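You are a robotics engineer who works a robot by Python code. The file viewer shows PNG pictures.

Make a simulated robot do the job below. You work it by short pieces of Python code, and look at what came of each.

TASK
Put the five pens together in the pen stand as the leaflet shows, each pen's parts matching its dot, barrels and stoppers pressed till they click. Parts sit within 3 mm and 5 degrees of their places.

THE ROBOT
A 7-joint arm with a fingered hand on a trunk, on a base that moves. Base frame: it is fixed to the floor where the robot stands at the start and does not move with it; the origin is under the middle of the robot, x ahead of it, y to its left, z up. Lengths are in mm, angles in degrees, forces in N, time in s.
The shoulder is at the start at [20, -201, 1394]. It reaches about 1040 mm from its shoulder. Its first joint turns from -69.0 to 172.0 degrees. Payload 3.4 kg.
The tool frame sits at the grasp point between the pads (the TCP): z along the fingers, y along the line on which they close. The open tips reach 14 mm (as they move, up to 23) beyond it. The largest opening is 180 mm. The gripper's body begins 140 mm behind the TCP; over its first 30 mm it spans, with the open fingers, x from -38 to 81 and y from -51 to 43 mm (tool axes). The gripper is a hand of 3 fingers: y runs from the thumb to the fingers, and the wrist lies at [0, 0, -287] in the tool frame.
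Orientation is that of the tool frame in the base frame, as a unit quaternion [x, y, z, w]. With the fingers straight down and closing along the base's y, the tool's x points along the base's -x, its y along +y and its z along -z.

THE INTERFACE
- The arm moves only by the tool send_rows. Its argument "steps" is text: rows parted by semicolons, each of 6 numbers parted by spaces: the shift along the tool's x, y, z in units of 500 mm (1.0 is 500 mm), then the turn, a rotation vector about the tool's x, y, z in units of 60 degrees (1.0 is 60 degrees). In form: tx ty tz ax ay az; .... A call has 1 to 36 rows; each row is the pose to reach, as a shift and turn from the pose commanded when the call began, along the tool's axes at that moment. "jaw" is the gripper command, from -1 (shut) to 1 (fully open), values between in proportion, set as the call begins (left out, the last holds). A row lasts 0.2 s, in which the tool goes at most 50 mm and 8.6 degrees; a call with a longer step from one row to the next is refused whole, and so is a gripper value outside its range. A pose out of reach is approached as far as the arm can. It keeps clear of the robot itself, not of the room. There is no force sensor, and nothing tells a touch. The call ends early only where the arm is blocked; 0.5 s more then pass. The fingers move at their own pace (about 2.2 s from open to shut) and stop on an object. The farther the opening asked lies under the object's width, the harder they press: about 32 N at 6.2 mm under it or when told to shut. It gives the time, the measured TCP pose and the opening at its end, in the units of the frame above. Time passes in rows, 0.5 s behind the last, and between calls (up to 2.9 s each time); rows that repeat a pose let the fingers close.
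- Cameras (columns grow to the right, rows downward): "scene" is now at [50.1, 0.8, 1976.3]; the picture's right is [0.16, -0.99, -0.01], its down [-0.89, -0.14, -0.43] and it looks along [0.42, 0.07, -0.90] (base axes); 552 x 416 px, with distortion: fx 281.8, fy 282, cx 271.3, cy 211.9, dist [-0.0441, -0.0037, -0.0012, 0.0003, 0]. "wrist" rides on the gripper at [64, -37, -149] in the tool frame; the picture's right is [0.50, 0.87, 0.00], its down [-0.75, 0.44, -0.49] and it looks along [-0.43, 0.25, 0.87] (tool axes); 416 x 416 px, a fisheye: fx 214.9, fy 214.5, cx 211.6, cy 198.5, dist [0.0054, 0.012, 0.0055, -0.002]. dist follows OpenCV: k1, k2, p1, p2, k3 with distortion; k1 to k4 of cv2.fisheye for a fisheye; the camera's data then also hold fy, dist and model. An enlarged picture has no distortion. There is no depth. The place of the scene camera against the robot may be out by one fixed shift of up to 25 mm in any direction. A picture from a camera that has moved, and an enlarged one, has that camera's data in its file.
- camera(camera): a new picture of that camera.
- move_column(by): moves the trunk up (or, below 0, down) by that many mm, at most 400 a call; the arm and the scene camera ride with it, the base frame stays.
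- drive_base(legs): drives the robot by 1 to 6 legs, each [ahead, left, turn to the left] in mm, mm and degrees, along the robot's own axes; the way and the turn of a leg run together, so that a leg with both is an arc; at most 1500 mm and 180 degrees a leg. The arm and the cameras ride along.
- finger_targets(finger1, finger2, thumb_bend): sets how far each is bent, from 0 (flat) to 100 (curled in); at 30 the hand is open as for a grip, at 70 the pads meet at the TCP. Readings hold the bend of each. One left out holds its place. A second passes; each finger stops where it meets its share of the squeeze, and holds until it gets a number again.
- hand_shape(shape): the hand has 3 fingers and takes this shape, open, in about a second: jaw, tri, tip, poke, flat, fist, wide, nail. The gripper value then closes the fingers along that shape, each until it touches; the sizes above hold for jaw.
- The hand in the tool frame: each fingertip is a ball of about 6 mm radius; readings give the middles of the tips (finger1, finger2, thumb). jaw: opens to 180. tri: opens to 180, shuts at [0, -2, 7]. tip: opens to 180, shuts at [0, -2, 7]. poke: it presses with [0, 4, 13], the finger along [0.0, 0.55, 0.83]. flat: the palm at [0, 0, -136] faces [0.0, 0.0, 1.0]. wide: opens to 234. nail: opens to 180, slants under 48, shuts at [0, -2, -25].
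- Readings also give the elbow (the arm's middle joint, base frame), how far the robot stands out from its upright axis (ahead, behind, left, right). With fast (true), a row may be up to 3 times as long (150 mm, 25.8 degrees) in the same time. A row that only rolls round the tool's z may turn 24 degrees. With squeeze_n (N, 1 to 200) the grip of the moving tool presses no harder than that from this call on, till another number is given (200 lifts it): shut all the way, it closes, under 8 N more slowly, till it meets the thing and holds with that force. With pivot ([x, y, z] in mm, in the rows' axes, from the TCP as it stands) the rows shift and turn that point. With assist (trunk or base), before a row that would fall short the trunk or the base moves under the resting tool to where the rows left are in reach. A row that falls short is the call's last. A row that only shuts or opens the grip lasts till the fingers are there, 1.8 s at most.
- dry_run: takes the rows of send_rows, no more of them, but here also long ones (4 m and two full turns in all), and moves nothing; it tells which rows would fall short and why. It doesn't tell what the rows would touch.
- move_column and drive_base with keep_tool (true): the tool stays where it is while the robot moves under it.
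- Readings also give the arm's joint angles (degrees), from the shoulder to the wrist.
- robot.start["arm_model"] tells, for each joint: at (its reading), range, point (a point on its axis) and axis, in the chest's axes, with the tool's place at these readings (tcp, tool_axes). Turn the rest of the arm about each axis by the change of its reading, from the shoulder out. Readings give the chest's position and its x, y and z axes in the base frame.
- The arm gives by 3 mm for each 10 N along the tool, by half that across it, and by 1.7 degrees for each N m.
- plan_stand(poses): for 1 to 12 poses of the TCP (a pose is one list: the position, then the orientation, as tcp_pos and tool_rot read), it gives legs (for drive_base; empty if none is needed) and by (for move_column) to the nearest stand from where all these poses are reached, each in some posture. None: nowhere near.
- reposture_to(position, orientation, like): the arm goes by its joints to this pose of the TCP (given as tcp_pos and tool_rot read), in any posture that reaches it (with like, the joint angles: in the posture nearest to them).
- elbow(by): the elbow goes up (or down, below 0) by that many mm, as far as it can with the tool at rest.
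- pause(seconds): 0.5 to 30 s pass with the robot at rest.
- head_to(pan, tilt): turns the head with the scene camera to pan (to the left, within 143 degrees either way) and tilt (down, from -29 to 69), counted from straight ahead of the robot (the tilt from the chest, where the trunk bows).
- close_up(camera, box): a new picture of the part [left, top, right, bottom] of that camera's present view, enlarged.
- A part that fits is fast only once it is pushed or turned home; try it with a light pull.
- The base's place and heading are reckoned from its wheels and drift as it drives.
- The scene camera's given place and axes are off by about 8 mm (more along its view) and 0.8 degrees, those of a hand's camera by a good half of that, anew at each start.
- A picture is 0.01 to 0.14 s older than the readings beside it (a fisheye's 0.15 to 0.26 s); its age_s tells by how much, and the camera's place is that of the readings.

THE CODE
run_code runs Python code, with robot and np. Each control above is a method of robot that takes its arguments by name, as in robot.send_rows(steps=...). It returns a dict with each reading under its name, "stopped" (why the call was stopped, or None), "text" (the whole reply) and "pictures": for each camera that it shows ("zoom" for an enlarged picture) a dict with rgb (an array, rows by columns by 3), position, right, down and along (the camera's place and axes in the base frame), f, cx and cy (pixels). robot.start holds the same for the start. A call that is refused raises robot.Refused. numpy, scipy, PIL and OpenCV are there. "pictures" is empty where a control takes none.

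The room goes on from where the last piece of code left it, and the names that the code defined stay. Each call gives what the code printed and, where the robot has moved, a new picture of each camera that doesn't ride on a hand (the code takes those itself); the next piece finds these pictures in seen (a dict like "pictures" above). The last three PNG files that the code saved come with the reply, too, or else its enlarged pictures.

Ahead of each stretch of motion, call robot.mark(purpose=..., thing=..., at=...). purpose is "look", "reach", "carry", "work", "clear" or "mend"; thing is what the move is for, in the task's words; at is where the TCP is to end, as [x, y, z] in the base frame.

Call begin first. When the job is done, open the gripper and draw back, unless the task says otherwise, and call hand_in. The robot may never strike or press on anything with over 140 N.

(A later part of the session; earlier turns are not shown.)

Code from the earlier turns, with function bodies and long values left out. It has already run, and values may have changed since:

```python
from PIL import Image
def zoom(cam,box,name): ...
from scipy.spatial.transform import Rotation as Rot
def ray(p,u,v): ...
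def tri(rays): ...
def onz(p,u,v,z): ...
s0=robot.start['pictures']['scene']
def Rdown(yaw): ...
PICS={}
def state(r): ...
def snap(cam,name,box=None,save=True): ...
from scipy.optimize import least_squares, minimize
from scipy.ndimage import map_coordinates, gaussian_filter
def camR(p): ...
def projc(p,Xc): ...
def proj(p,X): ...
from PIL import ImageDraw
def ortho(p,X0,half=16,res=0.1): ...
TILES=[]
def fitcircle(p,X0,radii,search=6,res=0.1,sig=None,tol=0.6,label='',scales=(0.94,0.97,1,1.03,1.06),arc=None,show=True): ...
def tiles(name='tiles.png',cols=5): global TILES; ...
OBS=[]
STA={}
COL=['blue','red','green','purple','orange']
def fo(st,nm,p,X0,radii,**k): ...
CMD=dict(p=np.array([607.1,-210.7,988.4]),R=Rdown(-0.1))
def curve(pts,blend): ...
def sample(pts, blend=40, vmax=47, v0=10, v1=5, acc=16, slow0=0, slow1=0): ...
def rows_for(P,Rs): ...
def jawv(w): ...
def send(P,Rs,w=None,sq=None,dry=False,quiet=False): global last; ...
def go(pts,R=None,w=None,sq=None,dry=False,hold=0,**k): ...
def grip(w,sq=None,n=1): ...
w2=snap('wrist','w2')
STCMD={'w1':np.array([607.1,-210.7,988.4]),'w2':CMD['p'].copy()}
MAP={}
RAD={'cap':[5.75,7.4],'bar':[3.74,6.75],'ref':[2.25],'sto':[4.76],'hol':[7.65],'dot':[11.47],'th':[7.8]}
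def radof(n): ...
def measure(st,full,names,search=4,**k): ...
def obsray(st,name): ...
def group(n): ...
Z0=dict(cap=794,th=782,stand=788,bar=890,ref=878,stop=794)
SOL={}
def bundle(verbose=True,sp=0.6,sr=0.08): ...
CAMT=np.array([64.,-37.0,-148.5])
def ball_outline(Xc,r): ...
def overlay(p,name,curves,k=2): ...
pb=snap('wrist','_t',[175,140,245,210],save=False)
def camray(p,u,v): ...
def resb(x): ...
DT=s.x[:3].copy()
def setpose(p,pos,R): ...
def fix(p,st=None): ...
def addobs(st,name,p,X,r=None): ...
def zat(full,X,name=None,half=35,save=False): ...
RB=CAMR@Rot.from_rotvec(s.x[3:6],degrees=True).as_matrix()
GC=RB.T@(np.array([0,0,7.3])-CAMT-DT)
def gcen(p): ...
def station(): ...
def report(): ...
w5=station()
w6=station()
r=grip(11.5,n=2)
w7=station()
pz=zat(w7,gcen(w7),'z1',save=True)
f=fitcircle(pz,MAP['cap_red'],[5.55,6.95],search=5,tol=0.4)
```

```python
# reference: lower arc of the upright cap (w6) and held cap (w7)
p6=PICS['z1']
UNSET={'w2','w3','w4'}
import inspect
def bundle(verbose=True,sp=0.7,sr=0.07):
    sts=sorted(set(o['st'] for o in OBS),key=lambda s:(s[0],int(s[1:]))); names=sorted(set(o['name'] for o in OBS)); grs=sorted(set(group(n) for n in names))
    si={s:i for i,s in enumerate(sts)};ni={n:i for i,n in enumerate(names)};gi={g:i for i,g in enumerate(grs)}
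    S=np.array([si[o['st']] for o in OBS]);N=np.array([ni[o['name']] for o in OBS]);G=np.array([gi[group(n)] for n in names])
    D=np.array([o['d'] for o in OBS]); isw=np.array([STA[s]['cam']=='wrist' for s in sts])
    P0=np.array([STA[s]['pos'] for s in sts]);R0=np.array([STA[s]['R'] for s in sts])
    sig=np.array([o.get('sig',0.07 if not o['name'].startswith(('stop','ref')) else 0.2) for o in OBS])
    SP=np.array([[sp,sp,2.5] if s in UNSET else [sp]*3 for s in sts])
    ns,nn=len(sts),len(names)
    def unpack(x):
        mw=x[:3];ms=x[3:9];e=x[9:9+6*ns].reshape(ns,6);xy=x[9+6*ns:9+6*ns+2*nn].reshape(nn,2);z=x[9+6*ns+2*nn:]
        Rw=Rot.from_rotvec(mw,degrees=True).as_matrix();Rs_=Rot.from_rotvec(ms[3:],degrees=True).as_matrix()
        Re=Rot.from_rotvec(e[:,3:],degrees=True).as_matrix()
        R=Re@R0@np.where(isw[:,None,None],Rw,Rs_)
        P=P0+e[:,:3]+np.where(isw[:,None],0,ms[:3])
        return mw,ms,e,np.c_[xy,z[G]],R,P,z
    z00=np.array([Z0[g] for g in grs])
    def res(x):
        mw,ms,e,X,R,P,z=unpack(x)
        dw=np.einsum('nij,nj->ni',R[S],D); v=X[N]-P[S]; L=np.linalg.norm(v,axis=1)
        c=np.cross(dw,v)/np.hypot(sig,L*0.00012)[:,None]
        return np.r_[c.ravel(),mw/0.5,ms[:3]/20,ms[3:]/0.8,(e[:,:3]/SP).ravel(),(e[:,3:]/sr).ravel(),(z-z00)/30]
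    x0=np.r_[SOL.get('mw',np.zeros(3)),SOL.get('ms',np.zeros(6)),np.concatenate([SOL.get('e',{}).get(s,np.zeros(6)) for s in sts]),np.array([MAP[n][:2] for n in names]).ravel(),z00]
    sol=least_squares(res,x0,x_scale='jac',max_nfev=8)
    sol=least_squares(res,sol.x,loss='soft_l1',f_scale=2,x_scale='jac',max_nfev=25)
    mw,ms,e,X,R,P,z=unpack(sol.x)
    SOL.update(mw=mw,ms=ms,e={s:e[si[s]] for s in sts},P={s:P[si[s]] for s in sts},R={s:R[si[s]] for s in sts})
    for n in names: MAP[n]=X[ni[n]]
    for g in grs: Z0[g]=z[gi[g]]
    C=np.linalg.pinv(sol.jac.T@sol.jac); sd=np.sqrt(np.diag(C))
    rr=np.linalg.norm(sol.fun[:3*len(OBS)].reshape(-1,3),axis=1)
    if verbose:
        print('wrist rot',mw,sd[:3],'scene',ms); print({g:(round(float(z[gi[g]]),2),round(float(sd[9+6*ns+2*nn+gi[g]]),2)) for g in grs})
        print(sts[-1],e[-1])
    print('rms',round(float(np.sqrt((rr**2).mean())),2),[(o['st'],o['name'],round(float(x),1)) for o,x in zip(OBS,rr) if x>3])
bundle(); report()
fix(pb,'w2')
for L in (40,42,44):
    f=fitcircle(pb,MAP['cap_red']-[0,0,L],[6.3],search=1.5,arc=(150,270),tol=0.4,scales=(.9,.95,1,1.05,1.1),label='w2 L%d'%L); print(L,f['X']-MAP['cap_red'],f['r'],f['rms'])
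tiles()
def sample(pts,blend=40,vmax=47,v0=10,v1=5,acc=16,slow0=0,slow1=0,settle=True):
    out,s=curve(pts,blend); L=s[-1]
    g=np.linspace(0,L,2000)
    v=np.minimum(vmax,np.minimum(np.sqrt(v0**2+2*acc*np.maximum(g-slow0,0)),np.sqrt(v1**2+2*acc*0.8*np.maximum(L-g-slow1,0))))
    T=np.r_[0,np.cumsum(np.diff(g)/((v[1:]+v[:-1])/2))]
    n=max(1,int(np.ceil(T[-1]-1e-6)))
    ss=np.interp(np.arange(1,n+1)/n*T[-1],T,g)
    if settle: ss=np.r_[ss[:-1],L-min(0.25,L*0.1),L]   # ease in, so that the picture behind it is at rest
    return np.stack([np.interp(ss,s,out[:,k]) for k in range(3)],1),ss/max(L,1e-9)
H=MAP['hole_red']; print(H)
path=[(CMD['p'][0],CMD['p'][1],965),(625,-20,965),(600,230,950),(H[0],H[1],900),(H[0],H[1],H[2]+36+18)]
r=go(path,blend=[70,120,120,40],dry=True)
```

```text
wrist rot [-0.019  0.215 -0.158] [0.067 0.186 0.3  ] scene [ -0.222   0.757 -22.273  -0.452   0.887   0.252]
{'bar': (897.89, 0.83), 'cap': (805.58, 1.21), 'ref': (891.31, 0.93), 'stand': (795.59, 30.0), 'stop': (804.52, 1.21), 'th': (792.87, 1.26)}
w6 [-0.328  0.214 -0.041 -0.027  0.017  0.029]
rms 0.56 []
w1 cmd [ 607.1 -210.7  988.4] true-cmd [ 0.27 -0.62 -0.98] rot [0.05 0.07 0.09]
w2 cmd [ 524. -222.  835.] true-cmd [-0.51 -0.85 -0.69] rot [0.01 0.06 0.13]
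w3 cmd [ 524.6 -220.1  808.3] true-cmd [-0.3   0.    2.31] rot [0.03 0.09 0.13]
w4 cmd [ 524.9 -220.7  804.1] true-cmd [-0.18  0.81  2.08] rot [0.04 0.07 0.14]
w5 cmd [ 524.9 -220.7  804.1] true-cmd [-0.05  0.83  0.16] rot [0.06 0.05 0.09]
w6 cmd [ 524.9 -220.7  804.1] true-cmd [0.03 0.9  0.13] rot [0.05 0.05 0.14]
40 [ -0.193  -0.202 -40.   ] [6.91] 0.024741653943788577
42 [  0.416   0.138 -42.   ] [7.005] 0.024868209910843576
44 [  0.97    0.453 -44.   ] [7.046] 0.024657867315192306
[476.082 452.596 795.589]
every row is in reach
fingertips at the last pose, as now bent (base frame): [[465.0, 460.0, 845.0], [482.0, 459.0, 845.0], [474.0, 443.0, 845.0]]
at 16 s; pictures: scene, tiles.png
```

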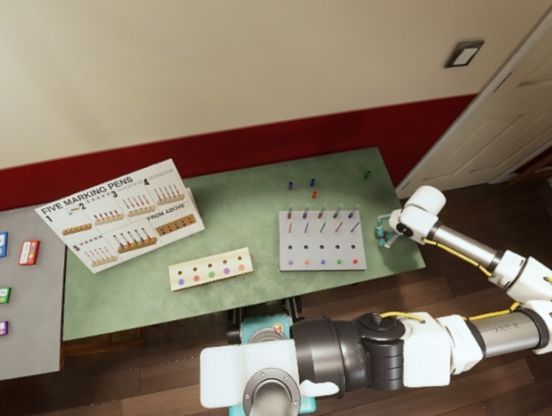

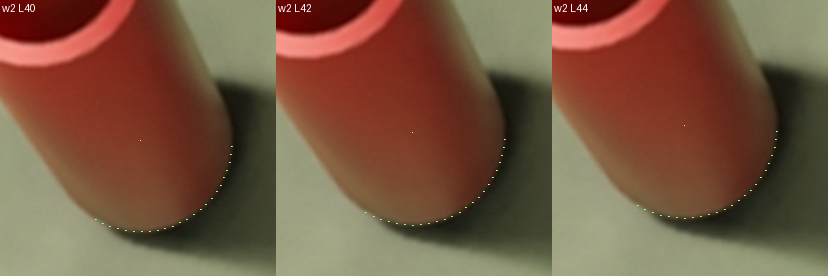

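```python
path[-1]=(H[0],H[1],H[2]+39+12)
robot.mark(purpose='carry',thing='red cap',at=[H[0],H[1],808])
r=go(path,blend=[70,120,120,40]); print(r['fingertips'],r['joint angles'])
w8=station(); Image.fromarray(w8['rgb']).resize((832,832),Image.BICUBIC).save('w.png')
pz=zat(w8,gcen(w8)-[0,0,20],'z1',save=True)
```

```text
t 20.8 rows 23 cmd [476.08 452.6  846.59] meas-cmd [-2.58  2.6   2.01] rot [0.11 0.11 0.21] grip 13.9  
[[9.2, 4.9, 6.5], [-8.3, 3.9, 6.9], [0.6, -11.3, 7.8]] [81.9, -5.8, -93.3, 116.3, 78.5, -93.4, 32.1]
at 21 s; pictures: scene, w.png, z1.png
```

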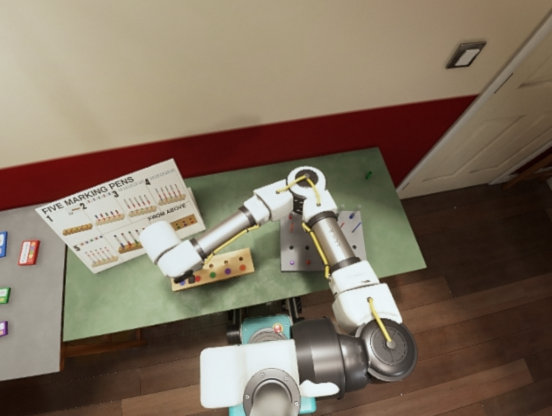

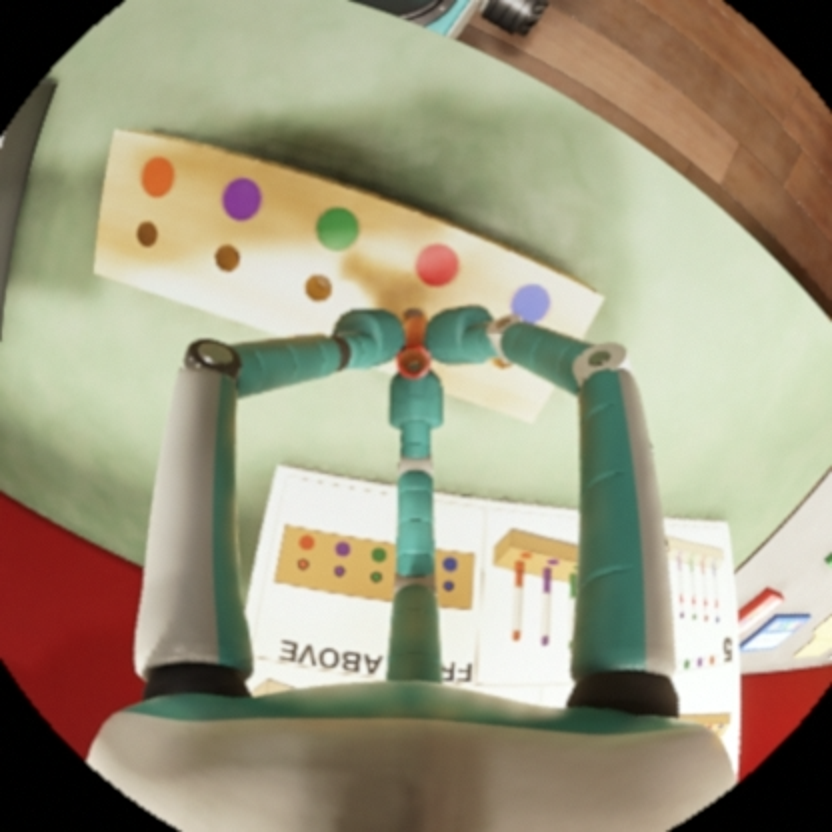

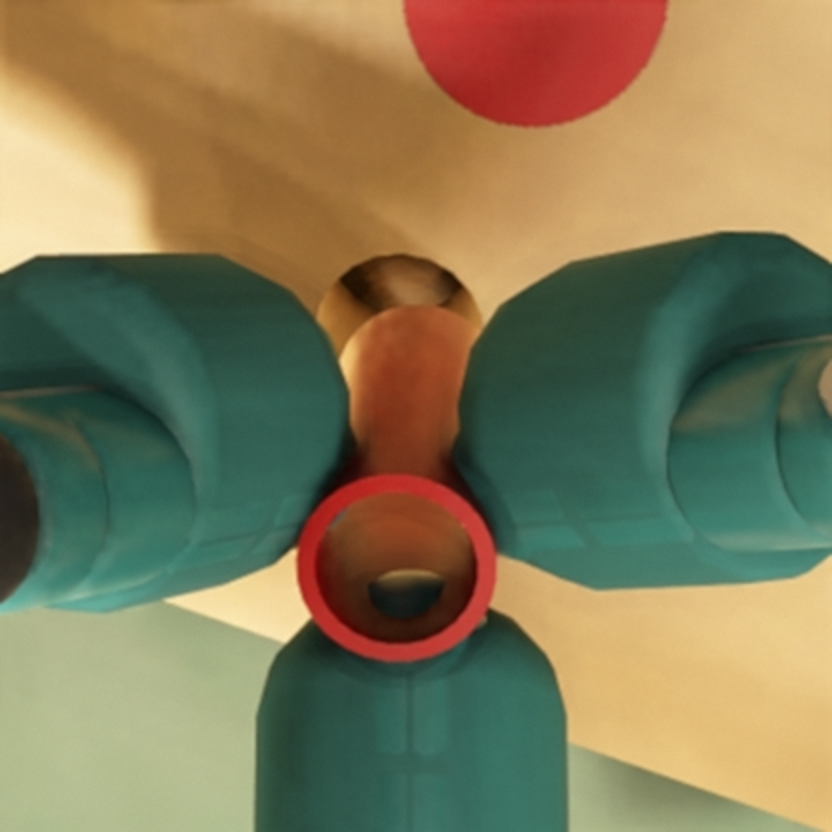

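```python
RAD['dot']=[10.9];RAD['hol']=[7.3];RAD['th']=[7.3];RAD['cap']=[5.6,7.0];RAD['bar']=[3.55,6.4];RAD['ref']=[2.1];RAD['sto']=[4.45]
m=measure('w8',w8,['dot_orange','dot_purple','dot_green','dot_red','dot_blue','hole_orange','hole_purple','hole_green'],search=5)
bundle(); fix(w8,'w8'); report()
for o in OBS:
    if o['st']=='w8': print(o['name'],o['r']*np.linalg.norm(MAP[o['name']]-SOL['P'][o['st']]),MAP[o['name']])
def heldcap(w,label=''):
    g=gcen(w); p=zat(w,g-[0,0,15])
    f=fitcircle(p,g+[0,0,9],[5.6,7.0],search=3.5,tol=0.4,label=label+' top',scales=(.96,.98,1,1.02,1.04))
    k=CAPR/np.sum(f['r']); T=p['position']+(f['X']-p['position'])*k
    fb=fitcircle(p,T-[0,0,40.8],[6.95],search=2.5,arc=(170,250),tol=0.35,scales=(1,),label=label+' low')
    return T,fb,p
CAPR=12.57
T,fb,p=heldcap(w8); print('top',T,T-gcen(w8),'low',fb,fb['X']-T)
print('hole',MAP['hole_red'])
f=fitcircle(p,MAP['hole_red'],[7.3],search=2,arc=(150,270),tol=0.35,scales=(1,),label='hole'); print(f)
tiles()
```

```text
w8 dot_orange [467.894 294.969 795.589] [10.938] 0.049 120
w8 dot_purple [460.099 345.954 795.589] [11.] 0.024 120
w8 dot_green [452.304 396.97  795.589] [10.964] 0.026 120
w8 dot_red [444.531 448.086 795.589] [10.984] 0.026 120
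w8 dot_blue [436.684 499.219 795.589] [10.936] 0.026 108
w8 hole_orange [499.168 299.835 795.589] [7.317] 0.025 120
w8 hole_purple [491.432 350.865 795.589] [7.342] 0.025 120
w8 hole_green [483.641 401.944 795.589] [7.376] 0.025 120
wrist rot [-0.03   0.199 -0.153] [0.066 0.074 0.07 ] scene [ -0.584   0.671 -22.219  -0.431   0.876   0.249]
{'bar': (897.89, 0.56), 'cap': (805.56, 0.63), 'ref': (891.31, 0.67), 'stand': (793.88, 0.97), 'stop': (804.48, 0.62), 'th': (792.82, 0.64)}
w8 [ 0.001 -0.009 -0.001  0.004 -0.005 -0.038]
rms 0.55 []
w1 cmd [ 607.1 -210.7  988.4] true-cmd [ 0.29 -0.63 -0.93] rot [0.04 0.06 0.09]
w2 cmd [ 524. -222.  835.] true-cmd [-0.46 -0.87 -0.68] rot [0.   0.05 0.13]
w3 cmd [ 524.6 -220.1  808.3] true-cmd [-0.24 -0.03  2.32] rot [0.02 0.08 0.13]
w4 cmd [ 524.9 -220.7  804.1] true-cmd [-0.13  0.78  2.09] rot [0.03 0.05 0.13]
w5 cmd [ 524.9 -220.7  804.1] true-cmd [-0.    0.82  0.16] rot [0.06 0.03 0.09]
w6 cmd [ 524.9 -220.7  804.1] true-cmd [0.08 0.88 0.12] rot [0.05 0.03 0.13]
w8 cmd [476.1 452.6 846.6] true-cmd [-1.7   1.59  0.44] rot [0.   0.06 0.08]
dot_orange [11.029] [468.325 293.895 793.883]
dot_purple [11.091] [460.518 345.306 793.883]
dot_green [11.055] [452.704 396.751 793.883]
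dot_red [11.075] [444.91  448.288 793.883]
dot_blue [11.026] [437.053 499.85  793.883]
hole_orange [7.379] [499.886 298.723 793.883]
hole_purple [7.403] [492.107 350.201 793.883]
hole_green [7.437] [484.309 401.703 793.883]
top [473.16  451.99  850.913] [-1.219 -2.197 11.182] low {'X': array([471.219, 450.398, 810.113]), 'r': array([6.641]), 'rms': np.float64(0.024354797024603414), 'n': 120} [ -1.941  -1.592 -40.8  ]
hole [476.473 453.1   793.883]
{'X': array([476.323, 453.037, 793.883]), 'r': array([7.227]), 'rms': np.float64(0.025786673436226693), 'n': 117}
at 21 s; pictures: tiles.png
```

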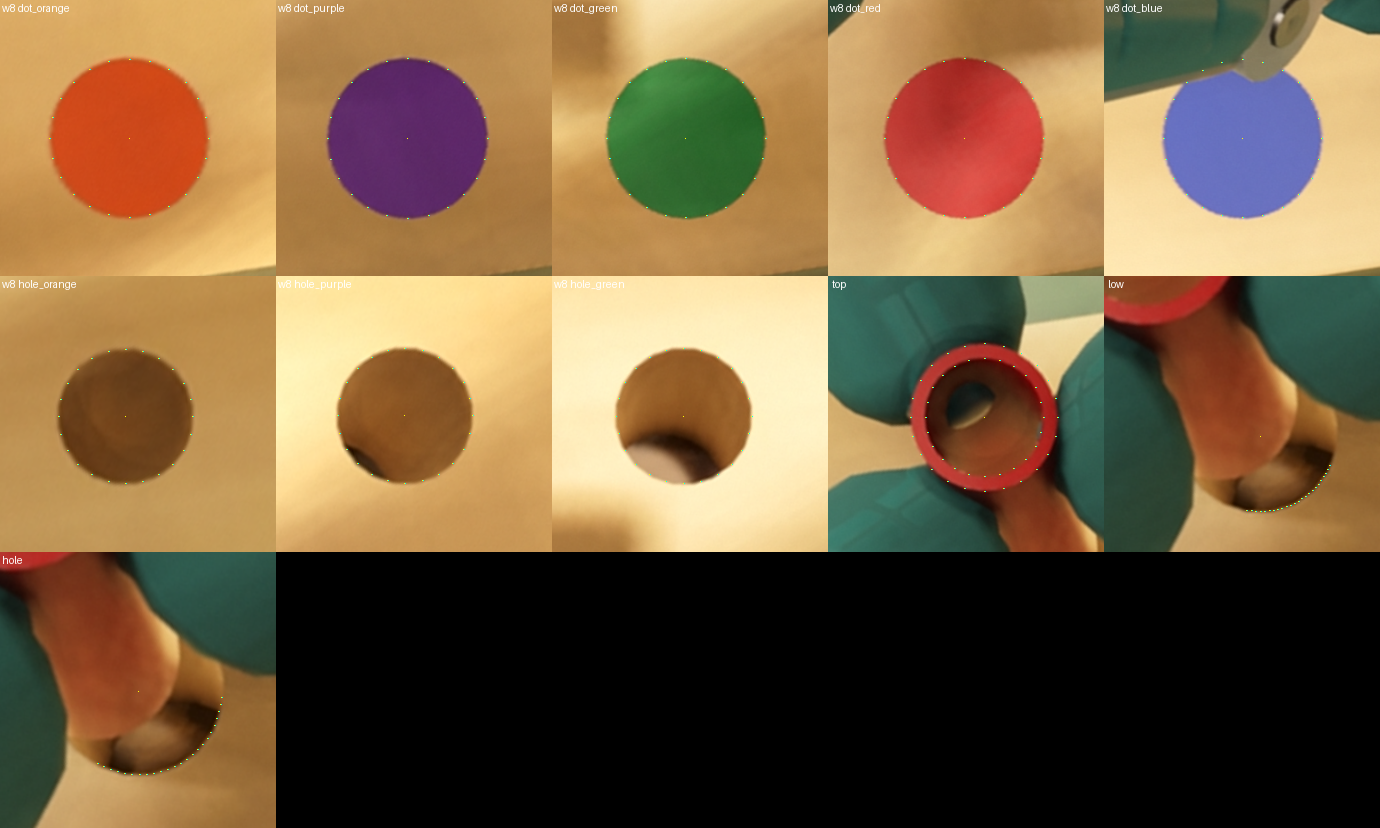

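```python
def fitarc(p,X0,r,az=None,span=40,search=1.5,label='',tol=0.35,res=0.05,show=True):
    # near arc (the side facing the camera) of a level circle of known radius
    X0=np.array(X0,float)
    if az is None:
        v=p['position']-X0; az=np.degrees(np.arctan2(v[1],v[0]))
    half=r+search+2.5; im,n=ortho(p,X0,half,res)
    sig=max(0.7*np.linalg.norm(X0-p['position'])/p['f']/res,1.0); f=np.sqrt(im.astype(float)+8)
    gy=np.stack([gaussian_filter(f[...,c],sig,order=(1,0)) for c in range(3)],-1); gx=np.stack([gaussian_filter(f[...,c],sig,order=(0,1)) for c in range(3)],-1)
    a=np.radians(np.linspace(az-span,az+span,80)); si,sj=-np.cos(a),-np.sin(a)
    def score(ci,cj):
        ii=ci[...,None]+r/res*si; jj=cj[...,None]+r/res*sj
        G=sum((map_coordinates(gx[...,c],[ii,jj],order=1)*sj+map_coordinates(gy[...,c],[ii,jj],order=1)*si)**2 for c in range(3))
        return (G**0.25).mean(-1)
    g=np.arange(-search,search+.01,0.1)/res; I,J=np.meshgrid(n+g,n+g,indexing='ij'); S=score(I,J); k=np.unravel_index(S.argmax(),S.shape)
    g=np.arange(-0.2,0.21,0.02)/res; I,J=np.meshgrid(I[k]+g,J[k]+g,indexing='ij'); S=score(I,J); k=np.unravel_index(S.argmax(),S.shape); ci,cj=I[k],J[k]
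    if show:
        T_=276; kk=T_/(2*n+1); t=Image.fromarray(im).resize((T_,T_),Image.BICUBIC); d_=ImageDraw.Draw(t)
        for u_,v_ in zip(si[::5],sj[::5]):
            x,y=(cj+.5+r/res*v_)*kk,(ci+.5+r/res*u_)*kk; d_.point((x,y),fill=(255,255,0)); d_.point((x+1,y),fill=(0,255,255))
        d_.text((2,2),label,fill=(255,255,255)); TILES.append(t)
    return X0+[-(ci-n)*res,-(cj-n)*res,0]
B=fitarc(p,T+[1.3,1.8,-40.8],6.95,span=38,label='low'); print(B,B-T,B-gcen(w8),B-MAP['hole_red'])
p7=pz
tiles()
```

```text
[474.34  453.97  810.113] [  1.18   1.98 -40.8 ] [ -0.039  -0.217 -29.618] [-2.133  0.869 16.23 ]
at 21 s; pictures: tiles.png
```

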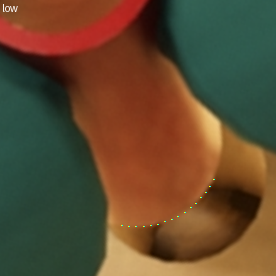

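```python
def tcp_true(w):
    return w['position']+camR(w)@(RB.T@(-CAMT-DT))
def align(w,B,T,Bt,axis_t=(0,0,1)):
    a=(T-B)/np.linalg.norm(T-B); ax=np.cross(a,np.array(axis_t)/np.linalg.norm(axis_t)); Rc=Rot.from_rotvec(ax/max(np.linalg.norm(ax),1e-9)*np.arcsin(np.linalg.norm(ax)))
    pt=tcp_true(w)
    return Rc.apply(pt-B)+Bt-(pt-CMD['p']),Rc*CMD['R']
from scipy.optimize import least_squares
def pnp(w,names,search=3.5,show=False,rot_sd=0.1,pos_sd=1.5):
    # pose of the wrist camera from mapped marks
    obs=[]
    for n in names:
        p=zat(w,MAP[n]); f=fitcircle(p,MAP[n],radof(n),search=search,tol=0.4,label=n,show=show,scales=(.97,1,1.03))
        ok=f['n']>=0.6*120*len(radof(n)) and f['rms']<0.075
        if not ok: print('  weak',n,f['n'],round(float(f['rms']),3)); continue
        d_=camR(p).T@(f['X']-p['position']); obs.append((n,d_/np.linalg.norm(d_),f['r']/np.linalg.norm(d_)))
    P0,R0=w['position'].copy(),camR(w); X=np.array([MAP[o[0]] for o in obs]); D=np.array([o[1] for o in obs])
    def res(x):
        R=Rot.from_rotvec(x[3:],degrees=True).as_matrix()@R0
        return np.r_[np.cross(D@R.T,X-P0-x[:3]).ravel()/0.06,x[:3]/pos_sd,x[3:]/rot_sd]
    s_=least_squares(res,np.zeros(6),loss='soft_l1',f_scale=2)
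    setpose(w,P0+s_.x[:3],Rot.from_rotvec(s_.x[3:],degrees=True).as_matrix()@R0)
    e=np.linalg.norm(s_.fun[:-6].reshape(-1,3),axis=1)*0.06
    w['obs']=obs
    Rt=Rot.from_matrix(camR(w)@RB.T)
    print(w['st'],'pnp n',len(obs),'max res',e.max().round(2),'shift',s_.x[:3].round(2),'true-cmd',(tcp_true(w)-CMD['p']).round(2),'rot',(Rt*CMD['R'].inv()).as_rotvec(degrees=True).round(2))
    return w
def keep(w):
    st=w['st']; STA[st]=dict(cam='wrist',pos=w['nom'][0],R=w['nom'][1])
    OBS[:]=[o for o in OBS if o['st']!=st]
    for n,d_,r_ in w['obs']: OBS.append(dict(st=st,name=n,d=d_,r=r_))
def visible(w,names):
    # leave out marks hidden by the fingers or the palm (teal/white mask by geometry is hard: use the picture's fixed zones)
    out=[]
    for n in names:
        u,v=proj(w,MAP[n])[0]
        if v<325 and np.hypot(u-211,v-198)<205: out.append(n)
    return out
H=MAP['hole_red']
pn,Rn=align(w8,B,T,H+[0,0,4.5])
robot.mark(purpose='carry',thing='red cap',at=[H[0],H[1],808])
r=go([pn],R=Rn,vmax=8,v0=4,v1=3,acc=3); print(r['fingertips'])
Tc=camR(w8).T@(T-w8['position']);Bc=camR(w8).T@(B-w8['position'])
w9=station(); pnp(w9,['dot_orange','dot_purple','dot_green','dot_red','hole_orange','hole_purple','hole_green'])
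def heldcap(w,Tc=None,Bc=None,label=''):
    g=gcen(w); p=zat(w,g-[0,0,15])
    T0=g+[0,0,10] if Tc is None else w['position']+camR(w)@Tc
    f=fitcircle(p,T0,[5.6,7.0],search=3.5,tol=0.4,label=label+' top',scales=(.96,.98,1,1.02,1.04))
    k=CAPR/np.sum(f['r']); T=p['position']+(f['X']-p['position'])*k
    B0=g-[0,0,30] if Bc is None else w['position']+camR(w)@Bc
    B0[2]=T[2]-40.8
    B=fitarc(p,B0,6.95,span=38,search=2.0 if Bc is None else 0.8,label=label+' low')
    print('top-g',(T-g).round(2),'low-top',(B-T).round(2))
    return T,B,p
T,B,p=heldcap(w9,Tc,Bc); print('low-hole',B-H)
tiles(); Image.fromarray(p['rgb']).resize((832,832),Image.BICUBIC).save('z1.png')
```

```text
t 22.8 rows 4 cmd [479.28 453.52 834.79] meas-cmd [-2.58  1.58  0.41] rot [-0.08 -0.16  0.11] grip 13.8  
[[8.6, 3.9, 5.7], [-8.3, 3.9, 6.9], [0.6, -11.3, 7.8]]
w9 pnp n 7 max res 0.05 shift [ 0.4   0.65 -1.06] true-cmd [-2.2   0.57 -0.01] rot [-0.05 -0.16  0.15]
top-g [-0.34 -1.45  9.84] low-top [ -0.02   0.21 -40.8 ]
low-hole [ 0.063 -0.621  2.644]
at 23 s; pictures: scene, tiles.png, z1.png
```

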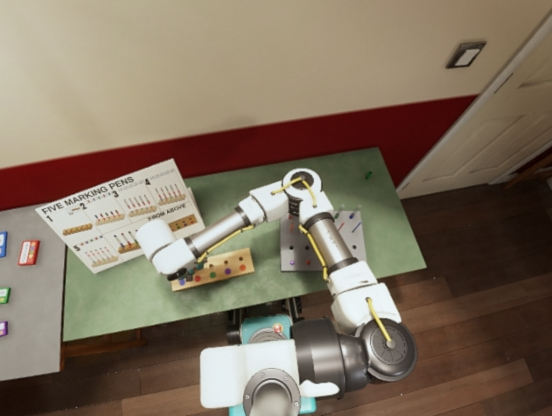

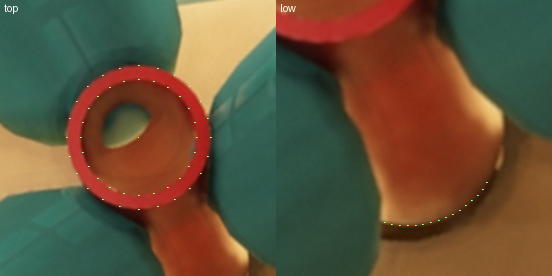

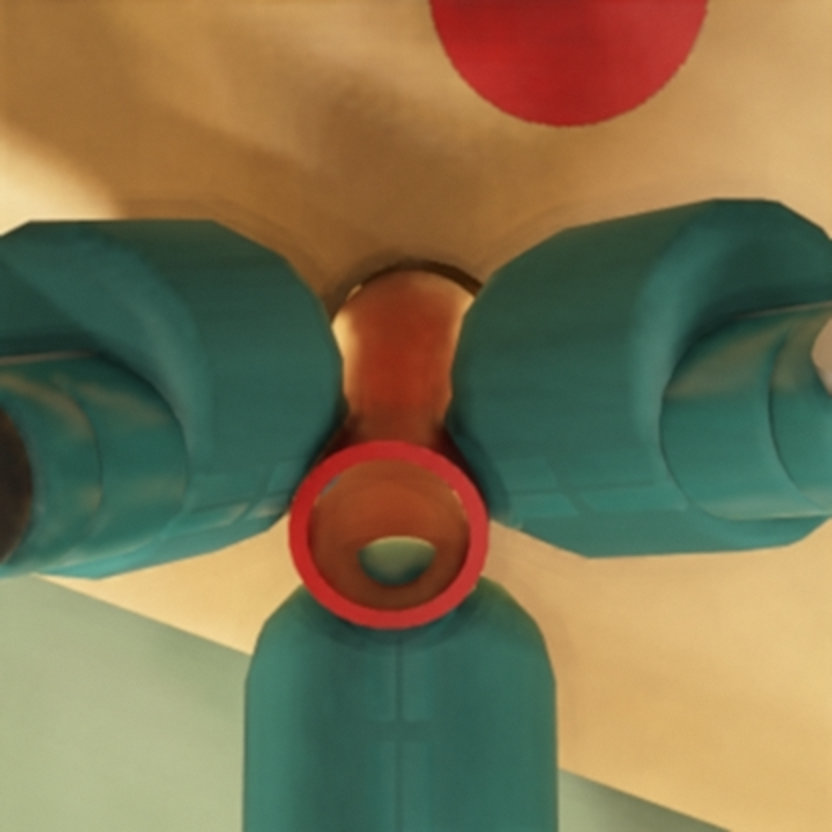

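```python
keep(w9)
def descend(dxy,dz,steps,w=None,R=None,**k):
    p0=CMD['p'].copy(); R=CMD['R'] if R is None else R
    P=[p0+[dxy[0],dxy[1],-s_] for s_ in list(steps)+[dz-0.2,dz] ]
    return send(P,[R]*len(P),w=w,**k)
r=descend((0.05,0.7),23.7,[0.4,2,4.5,8,13,18,22])
Tc=camR(w9).T@(T-w9['position']);Bc=camR(w9).T@(B-w9['position'])
w10=station(); pnp(w10,['dot_orange','dot_purple','dot_green','dot_red','hole_orange','hole_purple','hole_green'])
p=zat(w10,gcen(w10),'z1',save=True)
f=fitcircle(p,w10['position']+camR(w10)@Tc,[5.6,7.0],search=3.5,tol=0.4,scales=(.96,.98,1,1.02,1.04)); T=p['position']+(f['X']-p['position'])*CAPR/f['r'].sum()
print('top-hole',T-H,'top-g',T-gcen(w10)); tiles()
```

```text
t 25.2 rows 9 cmd [479.33 454.22 811.09] meas-cmd [-1.83  1.28  0.21] rot [-0.08 -0.16  0.11] grip 14.5  
w10 pnp n 7 max res 0.09 shift [ 0.42 -0.01 -0.34] true-cmd [-2.52  0.8  -0.05] rot [-0.05 -0.2   0.16]
top-hole [-0.198 -0.114 20.089] top-g [-0.352 -1.67  10.221]
at 25 s; pictures: scene, z1.png, tiles.png
```

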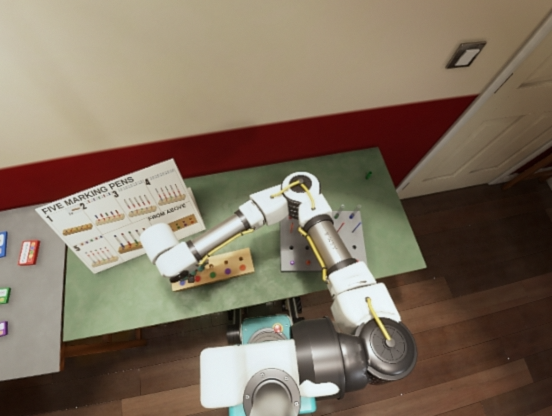

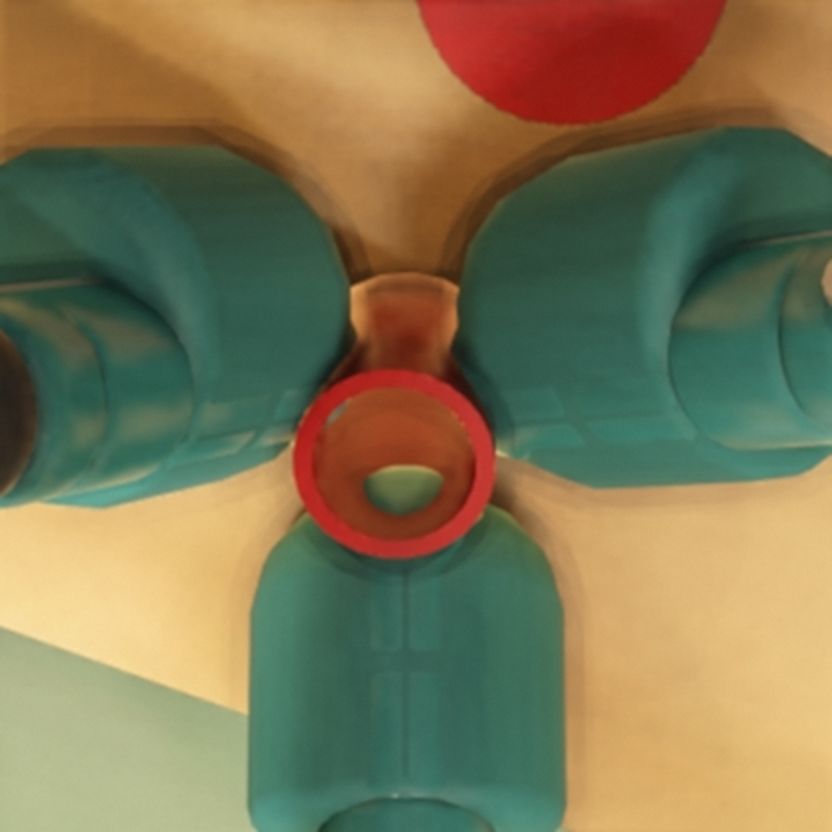

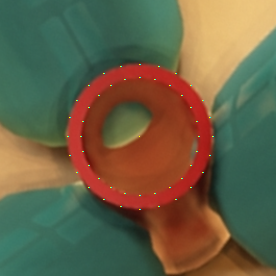

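```python
keep(w10)
robot.mark(purpose='clear',thing='red cap',at=list(CMD['p']))
r=grip(28,n=2)
w11=station(); setpose(w11,w10['position'],camR(w10))
p=zat(w11,gcen(w11),'z1',save=True)
f=fitcircle(p,H+[0,0,15],[5.6,7.0],search=3.5,tol=0.4,scales=(.96,.98,1,1.02,1.04)); T=p['position']+(f['X']-p['position'])*CAPR/f['r'].sum()
print('top-hole',T-H); tiles()
def toolray(u,v):
    q=dict(w2); q['position']=CAMT+DT; q['right'],q['down'],q['along']=RB.T; return ray(q,u,v)
for nm,uv in [('knuckle45',(87,174)),('knuckle45 outer',(66,178)),('dist joint',(153,168)),('pad outer',(150,153)),('base',(97,338)),('knuckle14',(106,178))]:
    o,dd=toolray(*uv); t=(0-o[0])/dd[0]; print(nm,o+dd*t)
bundle(); report()
```

```text
t 26.6 rows 2 cmd [479.33 454.22 811.09] meas-cmd [-1.93  0.78  0.61] rot [-0.08 -0.16  0.11] grip 28.6  
top-hole [-0.585  0.701 18.625]
knuckle45 [  0.    -71.027 -65.07 ]
knuckle45 outer [  0.    -77.112 -76.206]
dist joint [  0.    -42.818 -23.759]
pad outer [  0.    -51.245  -2.65 ]
base [   0.     -33.932 -135.556]
knuckle14 [  0.    -61.602 -60.253]
wrist rot [-0.035  0.214 -0.181] [0.065 0.068 0.053] scene [ -0.705   0.518 -22.322  -0.434   0.868   0.228]
{'bar': (897.92, 0.55), 'cap': (805.62, 0.6), 'ref': (891.34, 0.66), 'stand': (794.47, 0.64), 'stop': (804.52, 0.59), 'th': (792.87, 0.6)}
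w10 [ 0.178 -0.194  0.123 -0.002 -0.018  0.016]
rms 0.53 []
w1 cmd [ 607.1 -210.7  988.4] true-cmd [ 0.26 -0.57 -0.95] rot [0.05 0.06 0.11]
w2 cmd [ 524. -222.  835.] true-cmd [-0.47 -0.84 -0.67] rot [0.01 0.05 0.15]
w3 cmd [ 524.6 -220.1  808.3] true-cmd [-0.25  0.    2.33] rot [0.02 0.07 0.16]
w4 cmd [ 524.9 -220.7  804.1] true-cmd [-0.13  0.81  2.1 ] rot [0.03 0.05 0.16]
w5 cmd [ 524.9 -220.7  804.1] true-cmd [-0.    0.85  0.17] rot [0.06 0.03 0.11]
w6 cmd [ 524.9 -220.7  804.1] true-cmd [0.08 0.91 0.14] rot [0.05 0.03 0.16]
w8 cmd [476.1 452.6 846.6] true-cmd [-2.05  1.38  0.86] rot [-0.01  0.07  0.1 ]
w9 cmd [479.3 453.5 834.8] true-cmd [-2.74 -0.02  0.47] rot [-2.83  1.52  0.06]
w10 cmd [479.3 454.2 811.1] true-cmd [-3.05  0.22  0.38] rot [-2.85  1.48  0.06]
at 27 s; pictures: scene, z1.png, tiles.png
```

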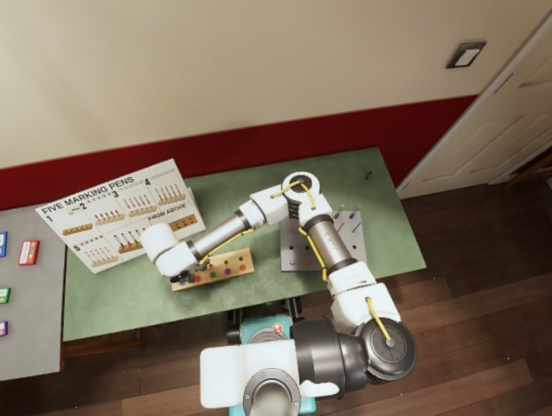

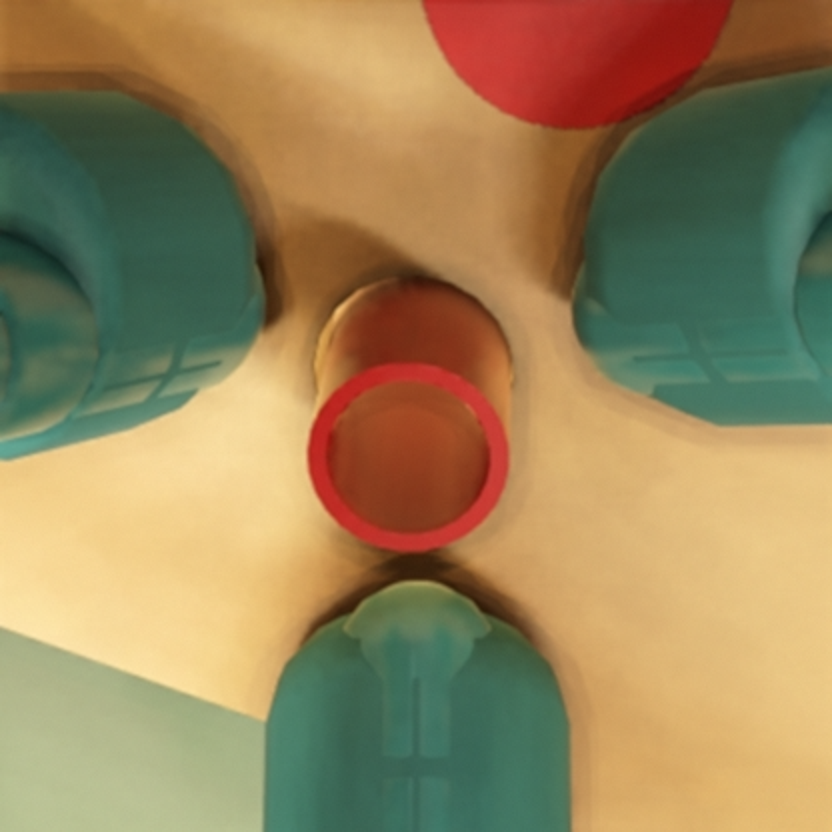

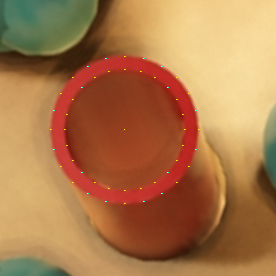

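```python
sf=snap('scene','sf',save=False); fix(sf)
print(onz(sf,203,229,763),onz(w8,277/2,466/2,763),onz(w8,727/2,521/2,763),onz(sf,96,272,763))
s0c=dict(s0); s0c['cam']='scene'; fix(s0c)
for a_,b_ in [((172,158.5),(186,135.5)),((34,208),(84.5,150)),((203,229),(201,195))]:
    print(tri([ray(sf,*a_),ray(s0c,*b_)]))
CMD['R']=Rot.from_euler('z',0.22,degrees=True)*CMD['R']; CMD['p']=CMD['p']+[-2.5,0.9,0.3]
RUP=Rdown(0.1)
for c_ in COL: print(c_,MAP['cap_'+c_],MAP['hole_'+c_])
```

```text
[631.945 434.705 763.   ] [632.804 424.244 763.   ] [498.011 823.401 763.   ] [503.893 818.102 763.   ]
(array([794.363, 482.95 , 996.833]), [0.9931074982531312, 0.9931074982529441])
(array([669.237, 914.594, 977.641]), [0.8884060763471572, 0.8884060763470927])
(array([641.735, 435.106, 746.462]), [4.837535330676251, 4.837535330676461])
blue [775.178  -1.43  805.622] [468.199 504.381 794.474]
red [ 524.588 -220.73   805.622] [476.056 452.852 794.474]
green [ 790.038 -226.859  805.622] [483.911 401.486 794.474]
purple [769.037  86.413 805.622] [491.715 350.043 794.474]
orange [722.261  -1.017 805.622] [499.502 298.63  794.474]
at 27 s; pictures: none, as the robot has not moved
```

```python
def reach_cap(c_,via,blend):
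    C=MAP['cap_'+c_]; tgt=C+[0,0,7.3-5.0]
    robot.mark(purpose='reach',thing=c_+' cap',at=list(tgt))
    p0=CMD['p']
    P,u=sample([p0,p0+[0,0,75]]+via+[tgt+[0,0,85],tgt],blend=blend,v0=8,v1=6,slow0=10,slow1=12)
    dv=(RUP*CMD['R'].inv()).as_rotvec(); Rs=[Rot.from_rotvec(dv*np.clip((x-0.05)/0.5,0,1))*CMD['R'] for x in u]
    send(P,Rs)
    return look_cap(c_)
def look_cap(c_):
    w=station(); C=MAP['cap_'+c_]; p=zat(w,C,'z1',save=True)
    f=fitcircle(p,C,[5.6,7.0],search=4,tol=0.4,scales=(.96,.98,1,1.02,1.04),label=c_); T=p['position']+(f['X']-p['position'])*CAPR/f['r'].sum()
    print('top-g by size',(T-gcen(w)).round(2),'by height',(f['X']-gcen(w)).round(2),'read-cmd',(tcp_true(w)-CMD['p']).round(2),f['n'],f['rms']); tiles()
    return w,T-gcen(w)
w,off=reach_cap('purple',[(680,290,890)],[45,120,50])
Image.fromarray(w['rgb']).resize((832,832),Image.BICUBIC).save('w.png')
```

```text
t 30.9 rows 20 cmd [769.04  86.41 807.92] meas-cmd [0.56 0.79 0.38] rot [ 0.23  0.11 -0.1 ] grip 28.6  
top-g by size [-0.44  0.36  4.23] by height [-1.34 -0.14  6.48] read-cmd [-0.27 -0.5  -1.48] 239 0.02487126299993179
at 31 s; pictures: scene, z1.png, tiles.png, w.png
```

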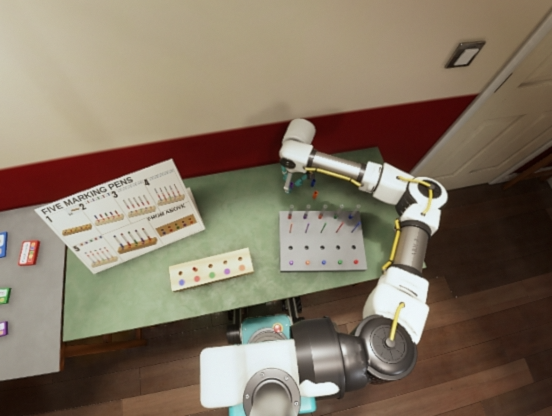

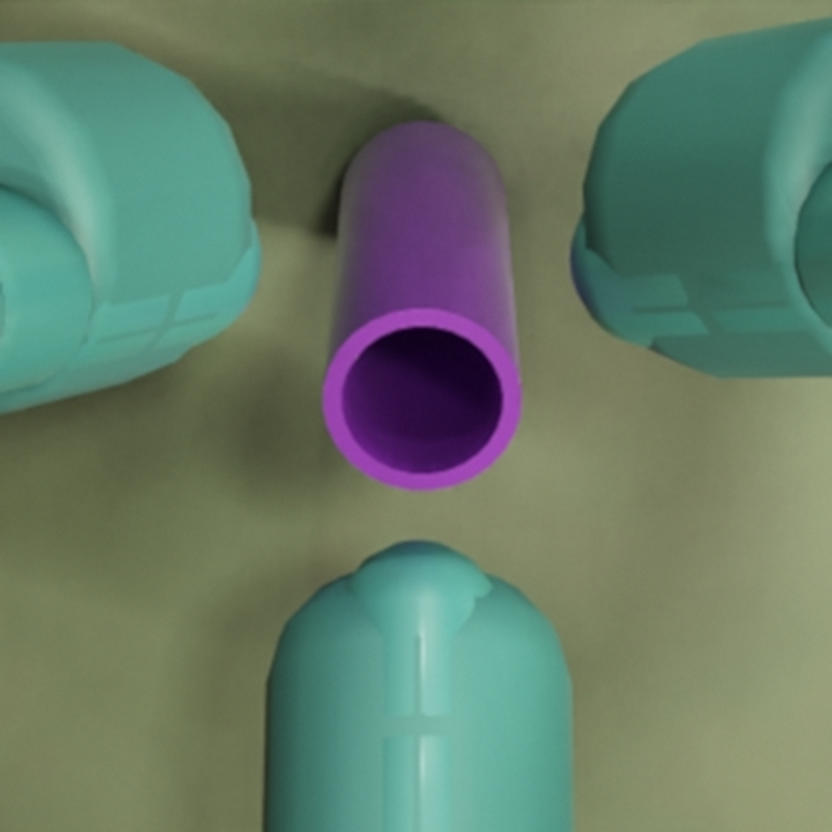

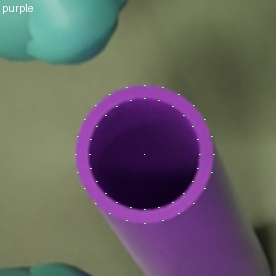

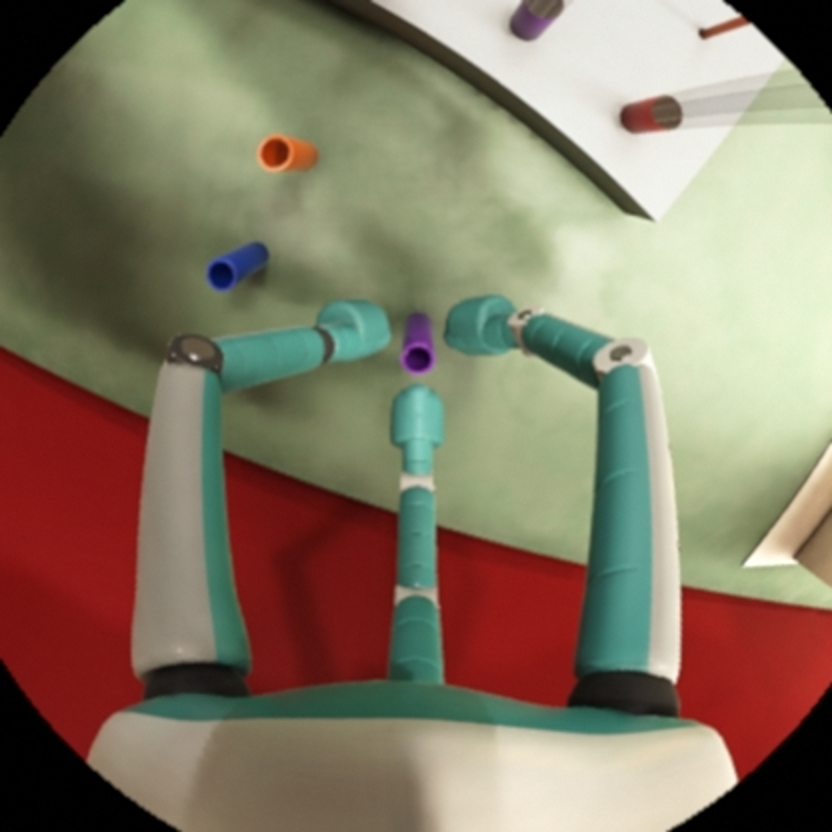

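```python
m=measure(w['st'],w,['cap_purple','cap_blue','cap_orange'],search=4); TILES.clear(); bundle()
MARKS=['dot_orange','dot_purple','dot_green','dot_red','dot_blue']
FILLED={'red'}
def clearview(w,names):
    out=[]
    for n in names:
        u,v=proj(w,MAP[n])[0]
        if np.hypot(u-211,v-198)>200: continue
        if v<148 or (v<160 and abs(u-211)>75) or (abs(u-211)>150 and v<300): out.append(n)
    return out
def standmarks(w): return clearview(w,MARKS+['hole_'+c for c in COL if c not in FILLED])
def carry_cap(c_,via,blend,width=12.3):
    H=MAP['hole_'+c_]
    robot.mark(purpose='reach',thing=c_+' cap',at=list(CMD['p']))
    r=grip(width,n=2); print(r['fingertips'])
    w=station(); T,B,p=heldcap(w,label='gripped')
    robot.mark(purpose='carry',thing=c_+' cap',at=list(H+[0,0,17]))
    p0=CMD['p']; tgt=H+[0,0,40+10]
    r=go([p0+[0,0,via[0][2]-p0[2]]]+via+[tgt+[0,0,60],tgt],blend=blend,v0=8,v1=6,slow0=5,slow1=5); print(r['fingertips'])
    w=station(); pnp(w,standmarks(w)); T,B,p=heldcap(w,label='hover'); print('low-hole',(B-H).round(2))
    Image.fromarray(p['rgb']).resize((832,832),Image.BICUBIC).save('z1.png'); tiles()
    return w,T,B
w,T,B=carry_cap('purple',[(690,280,885)],[45,120,40])
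```

```text
w12 cap_purple [767.424  85.777 805.622] [5.514 6.877] 0.025 239
w12 cap_blue [773.519  -0.587 805.622] [5.507 6.854] 0.025 235
w12 cap_orange [721.499  -0.035 805.622] [5.495 6.858] 0.025 236
wrist rot [ 0.006  0.217 -0.174] [0.063 0.065 0.051] scene [ -0.256   0.917 -22.841  -0.465   0.89    0.231]
{'bar': (897.27, 0.53), 'cap': (804.88, 0.57), 'ref': (890.7, 0.64), 'stand': (794.6, 0.64), 'stop': (803.95, 0.57), 'th': (792.26, 0.57)}
w12 [ 0.434  0.032  1.926  0.006 -0.015  0.009]
rms 0.54 []
t 32.5 rows 2 cmd [769.04  86.41 807.92] meas-cmd [0.56 0.59 0.38] rot [ 0.23  0.11 -0.21] grip 15.9  
[[8.8, 5.5, 6.2], [-8.0, 4.9, 6.4], [0.0, -10.7, 5.0]]
top-g [-0.12  0.48  6.8 ] low-top [  0.36  -1.14 -40.8 ]
t 36.2 rows 16 cmd [491.44 350.02 844.6 ] meas-cmd [-0.44  0.68  0.3 ] rot [ 0.23  0.11 -0.1 ] grip 15.7  
[[9.3, 4.7, 5.4], [-8.0, 4.9, 6.4], [0.0, -10.7, 5.0]]
w14 pnp n 3 max res 0.07 shift [-0.42 -2.39  0.33] true-cmd [-1.38 -1.8  -0.4 ] rot [0.1  0.09 0.04]
top-g [-0.6   0.15  7.18] low-top [ -0.88  -0.11 -40.8 ]
low-hole [-2.88 -1.75  8.68]
at 36 s; pictures: scene, z1.png, tiles.png
```

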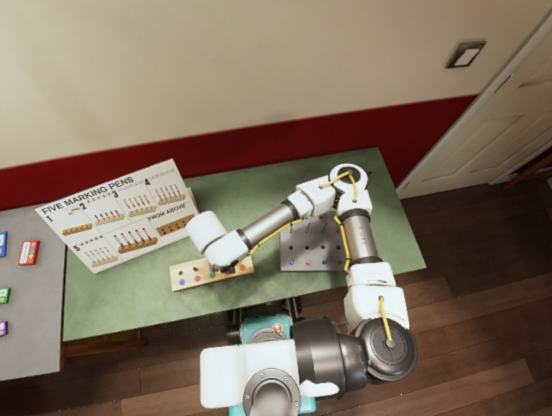

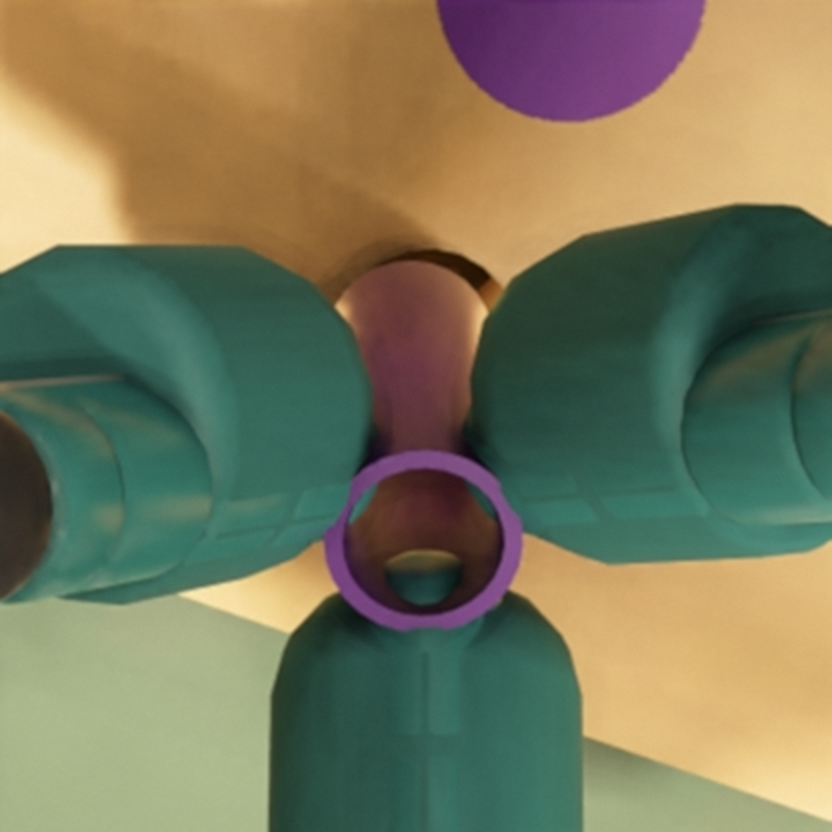

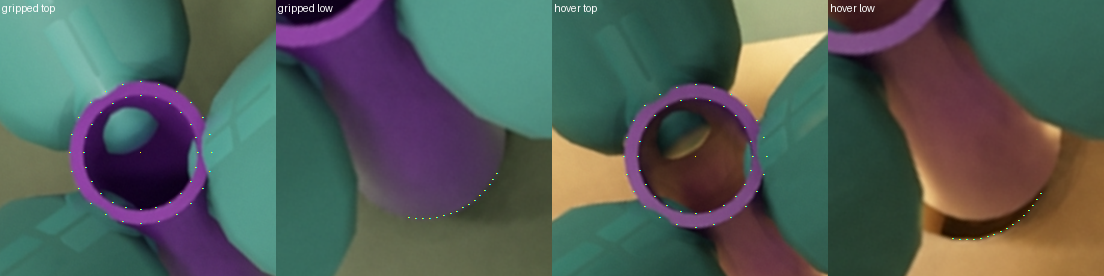

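```python
Image.fromarray(w['rgb']).resize((832,832),Image.BICUBIC).save('w.png')
print(standmarks(w))
fix(w); pnp(w,['dot_orange','dot_purple','dot_green','hole_orange','hole_blue','dot_blue'],show=True,rot_sd=0.15,pos_sd=2)
g=gcen(w); p=zat(w,g-[0,0,15])
f=fitcircle(p,g+[0,0,7],[5.6,7.0],search=3.5,tol=0.4,scales=(.96,.98,1,1.02,1.04)); T=p['position']+(f['X']-p['position'])*CAPR/f['r'].sum()
B=fitarc(p,T+[0.6,0,-40.8],6.95,search=0.8,label='low'); H=MAP['hole_purple']
Hs=fitarc(p,H,7.39,search=0.8,label='hole',az=190,span=30)
print(B-T,B-H,Hs-H); tiles()
```

```text
['dot_orange', 'dot_purple', 'hole_orange']
w14 pnp n 6 max res 0.08 shift [-0.78 -2.67  0.26] true-cmd [-1.45 -1.87 -0.31] rot [ 0.19 -0.01  0.03]
[  0.72  -0.88 -40.8 ] [-1.367 -2.596  8.8  ] [ 0.04 -0.2   0.  ]
at 36 s; pictures: w.png, tiles.png
```

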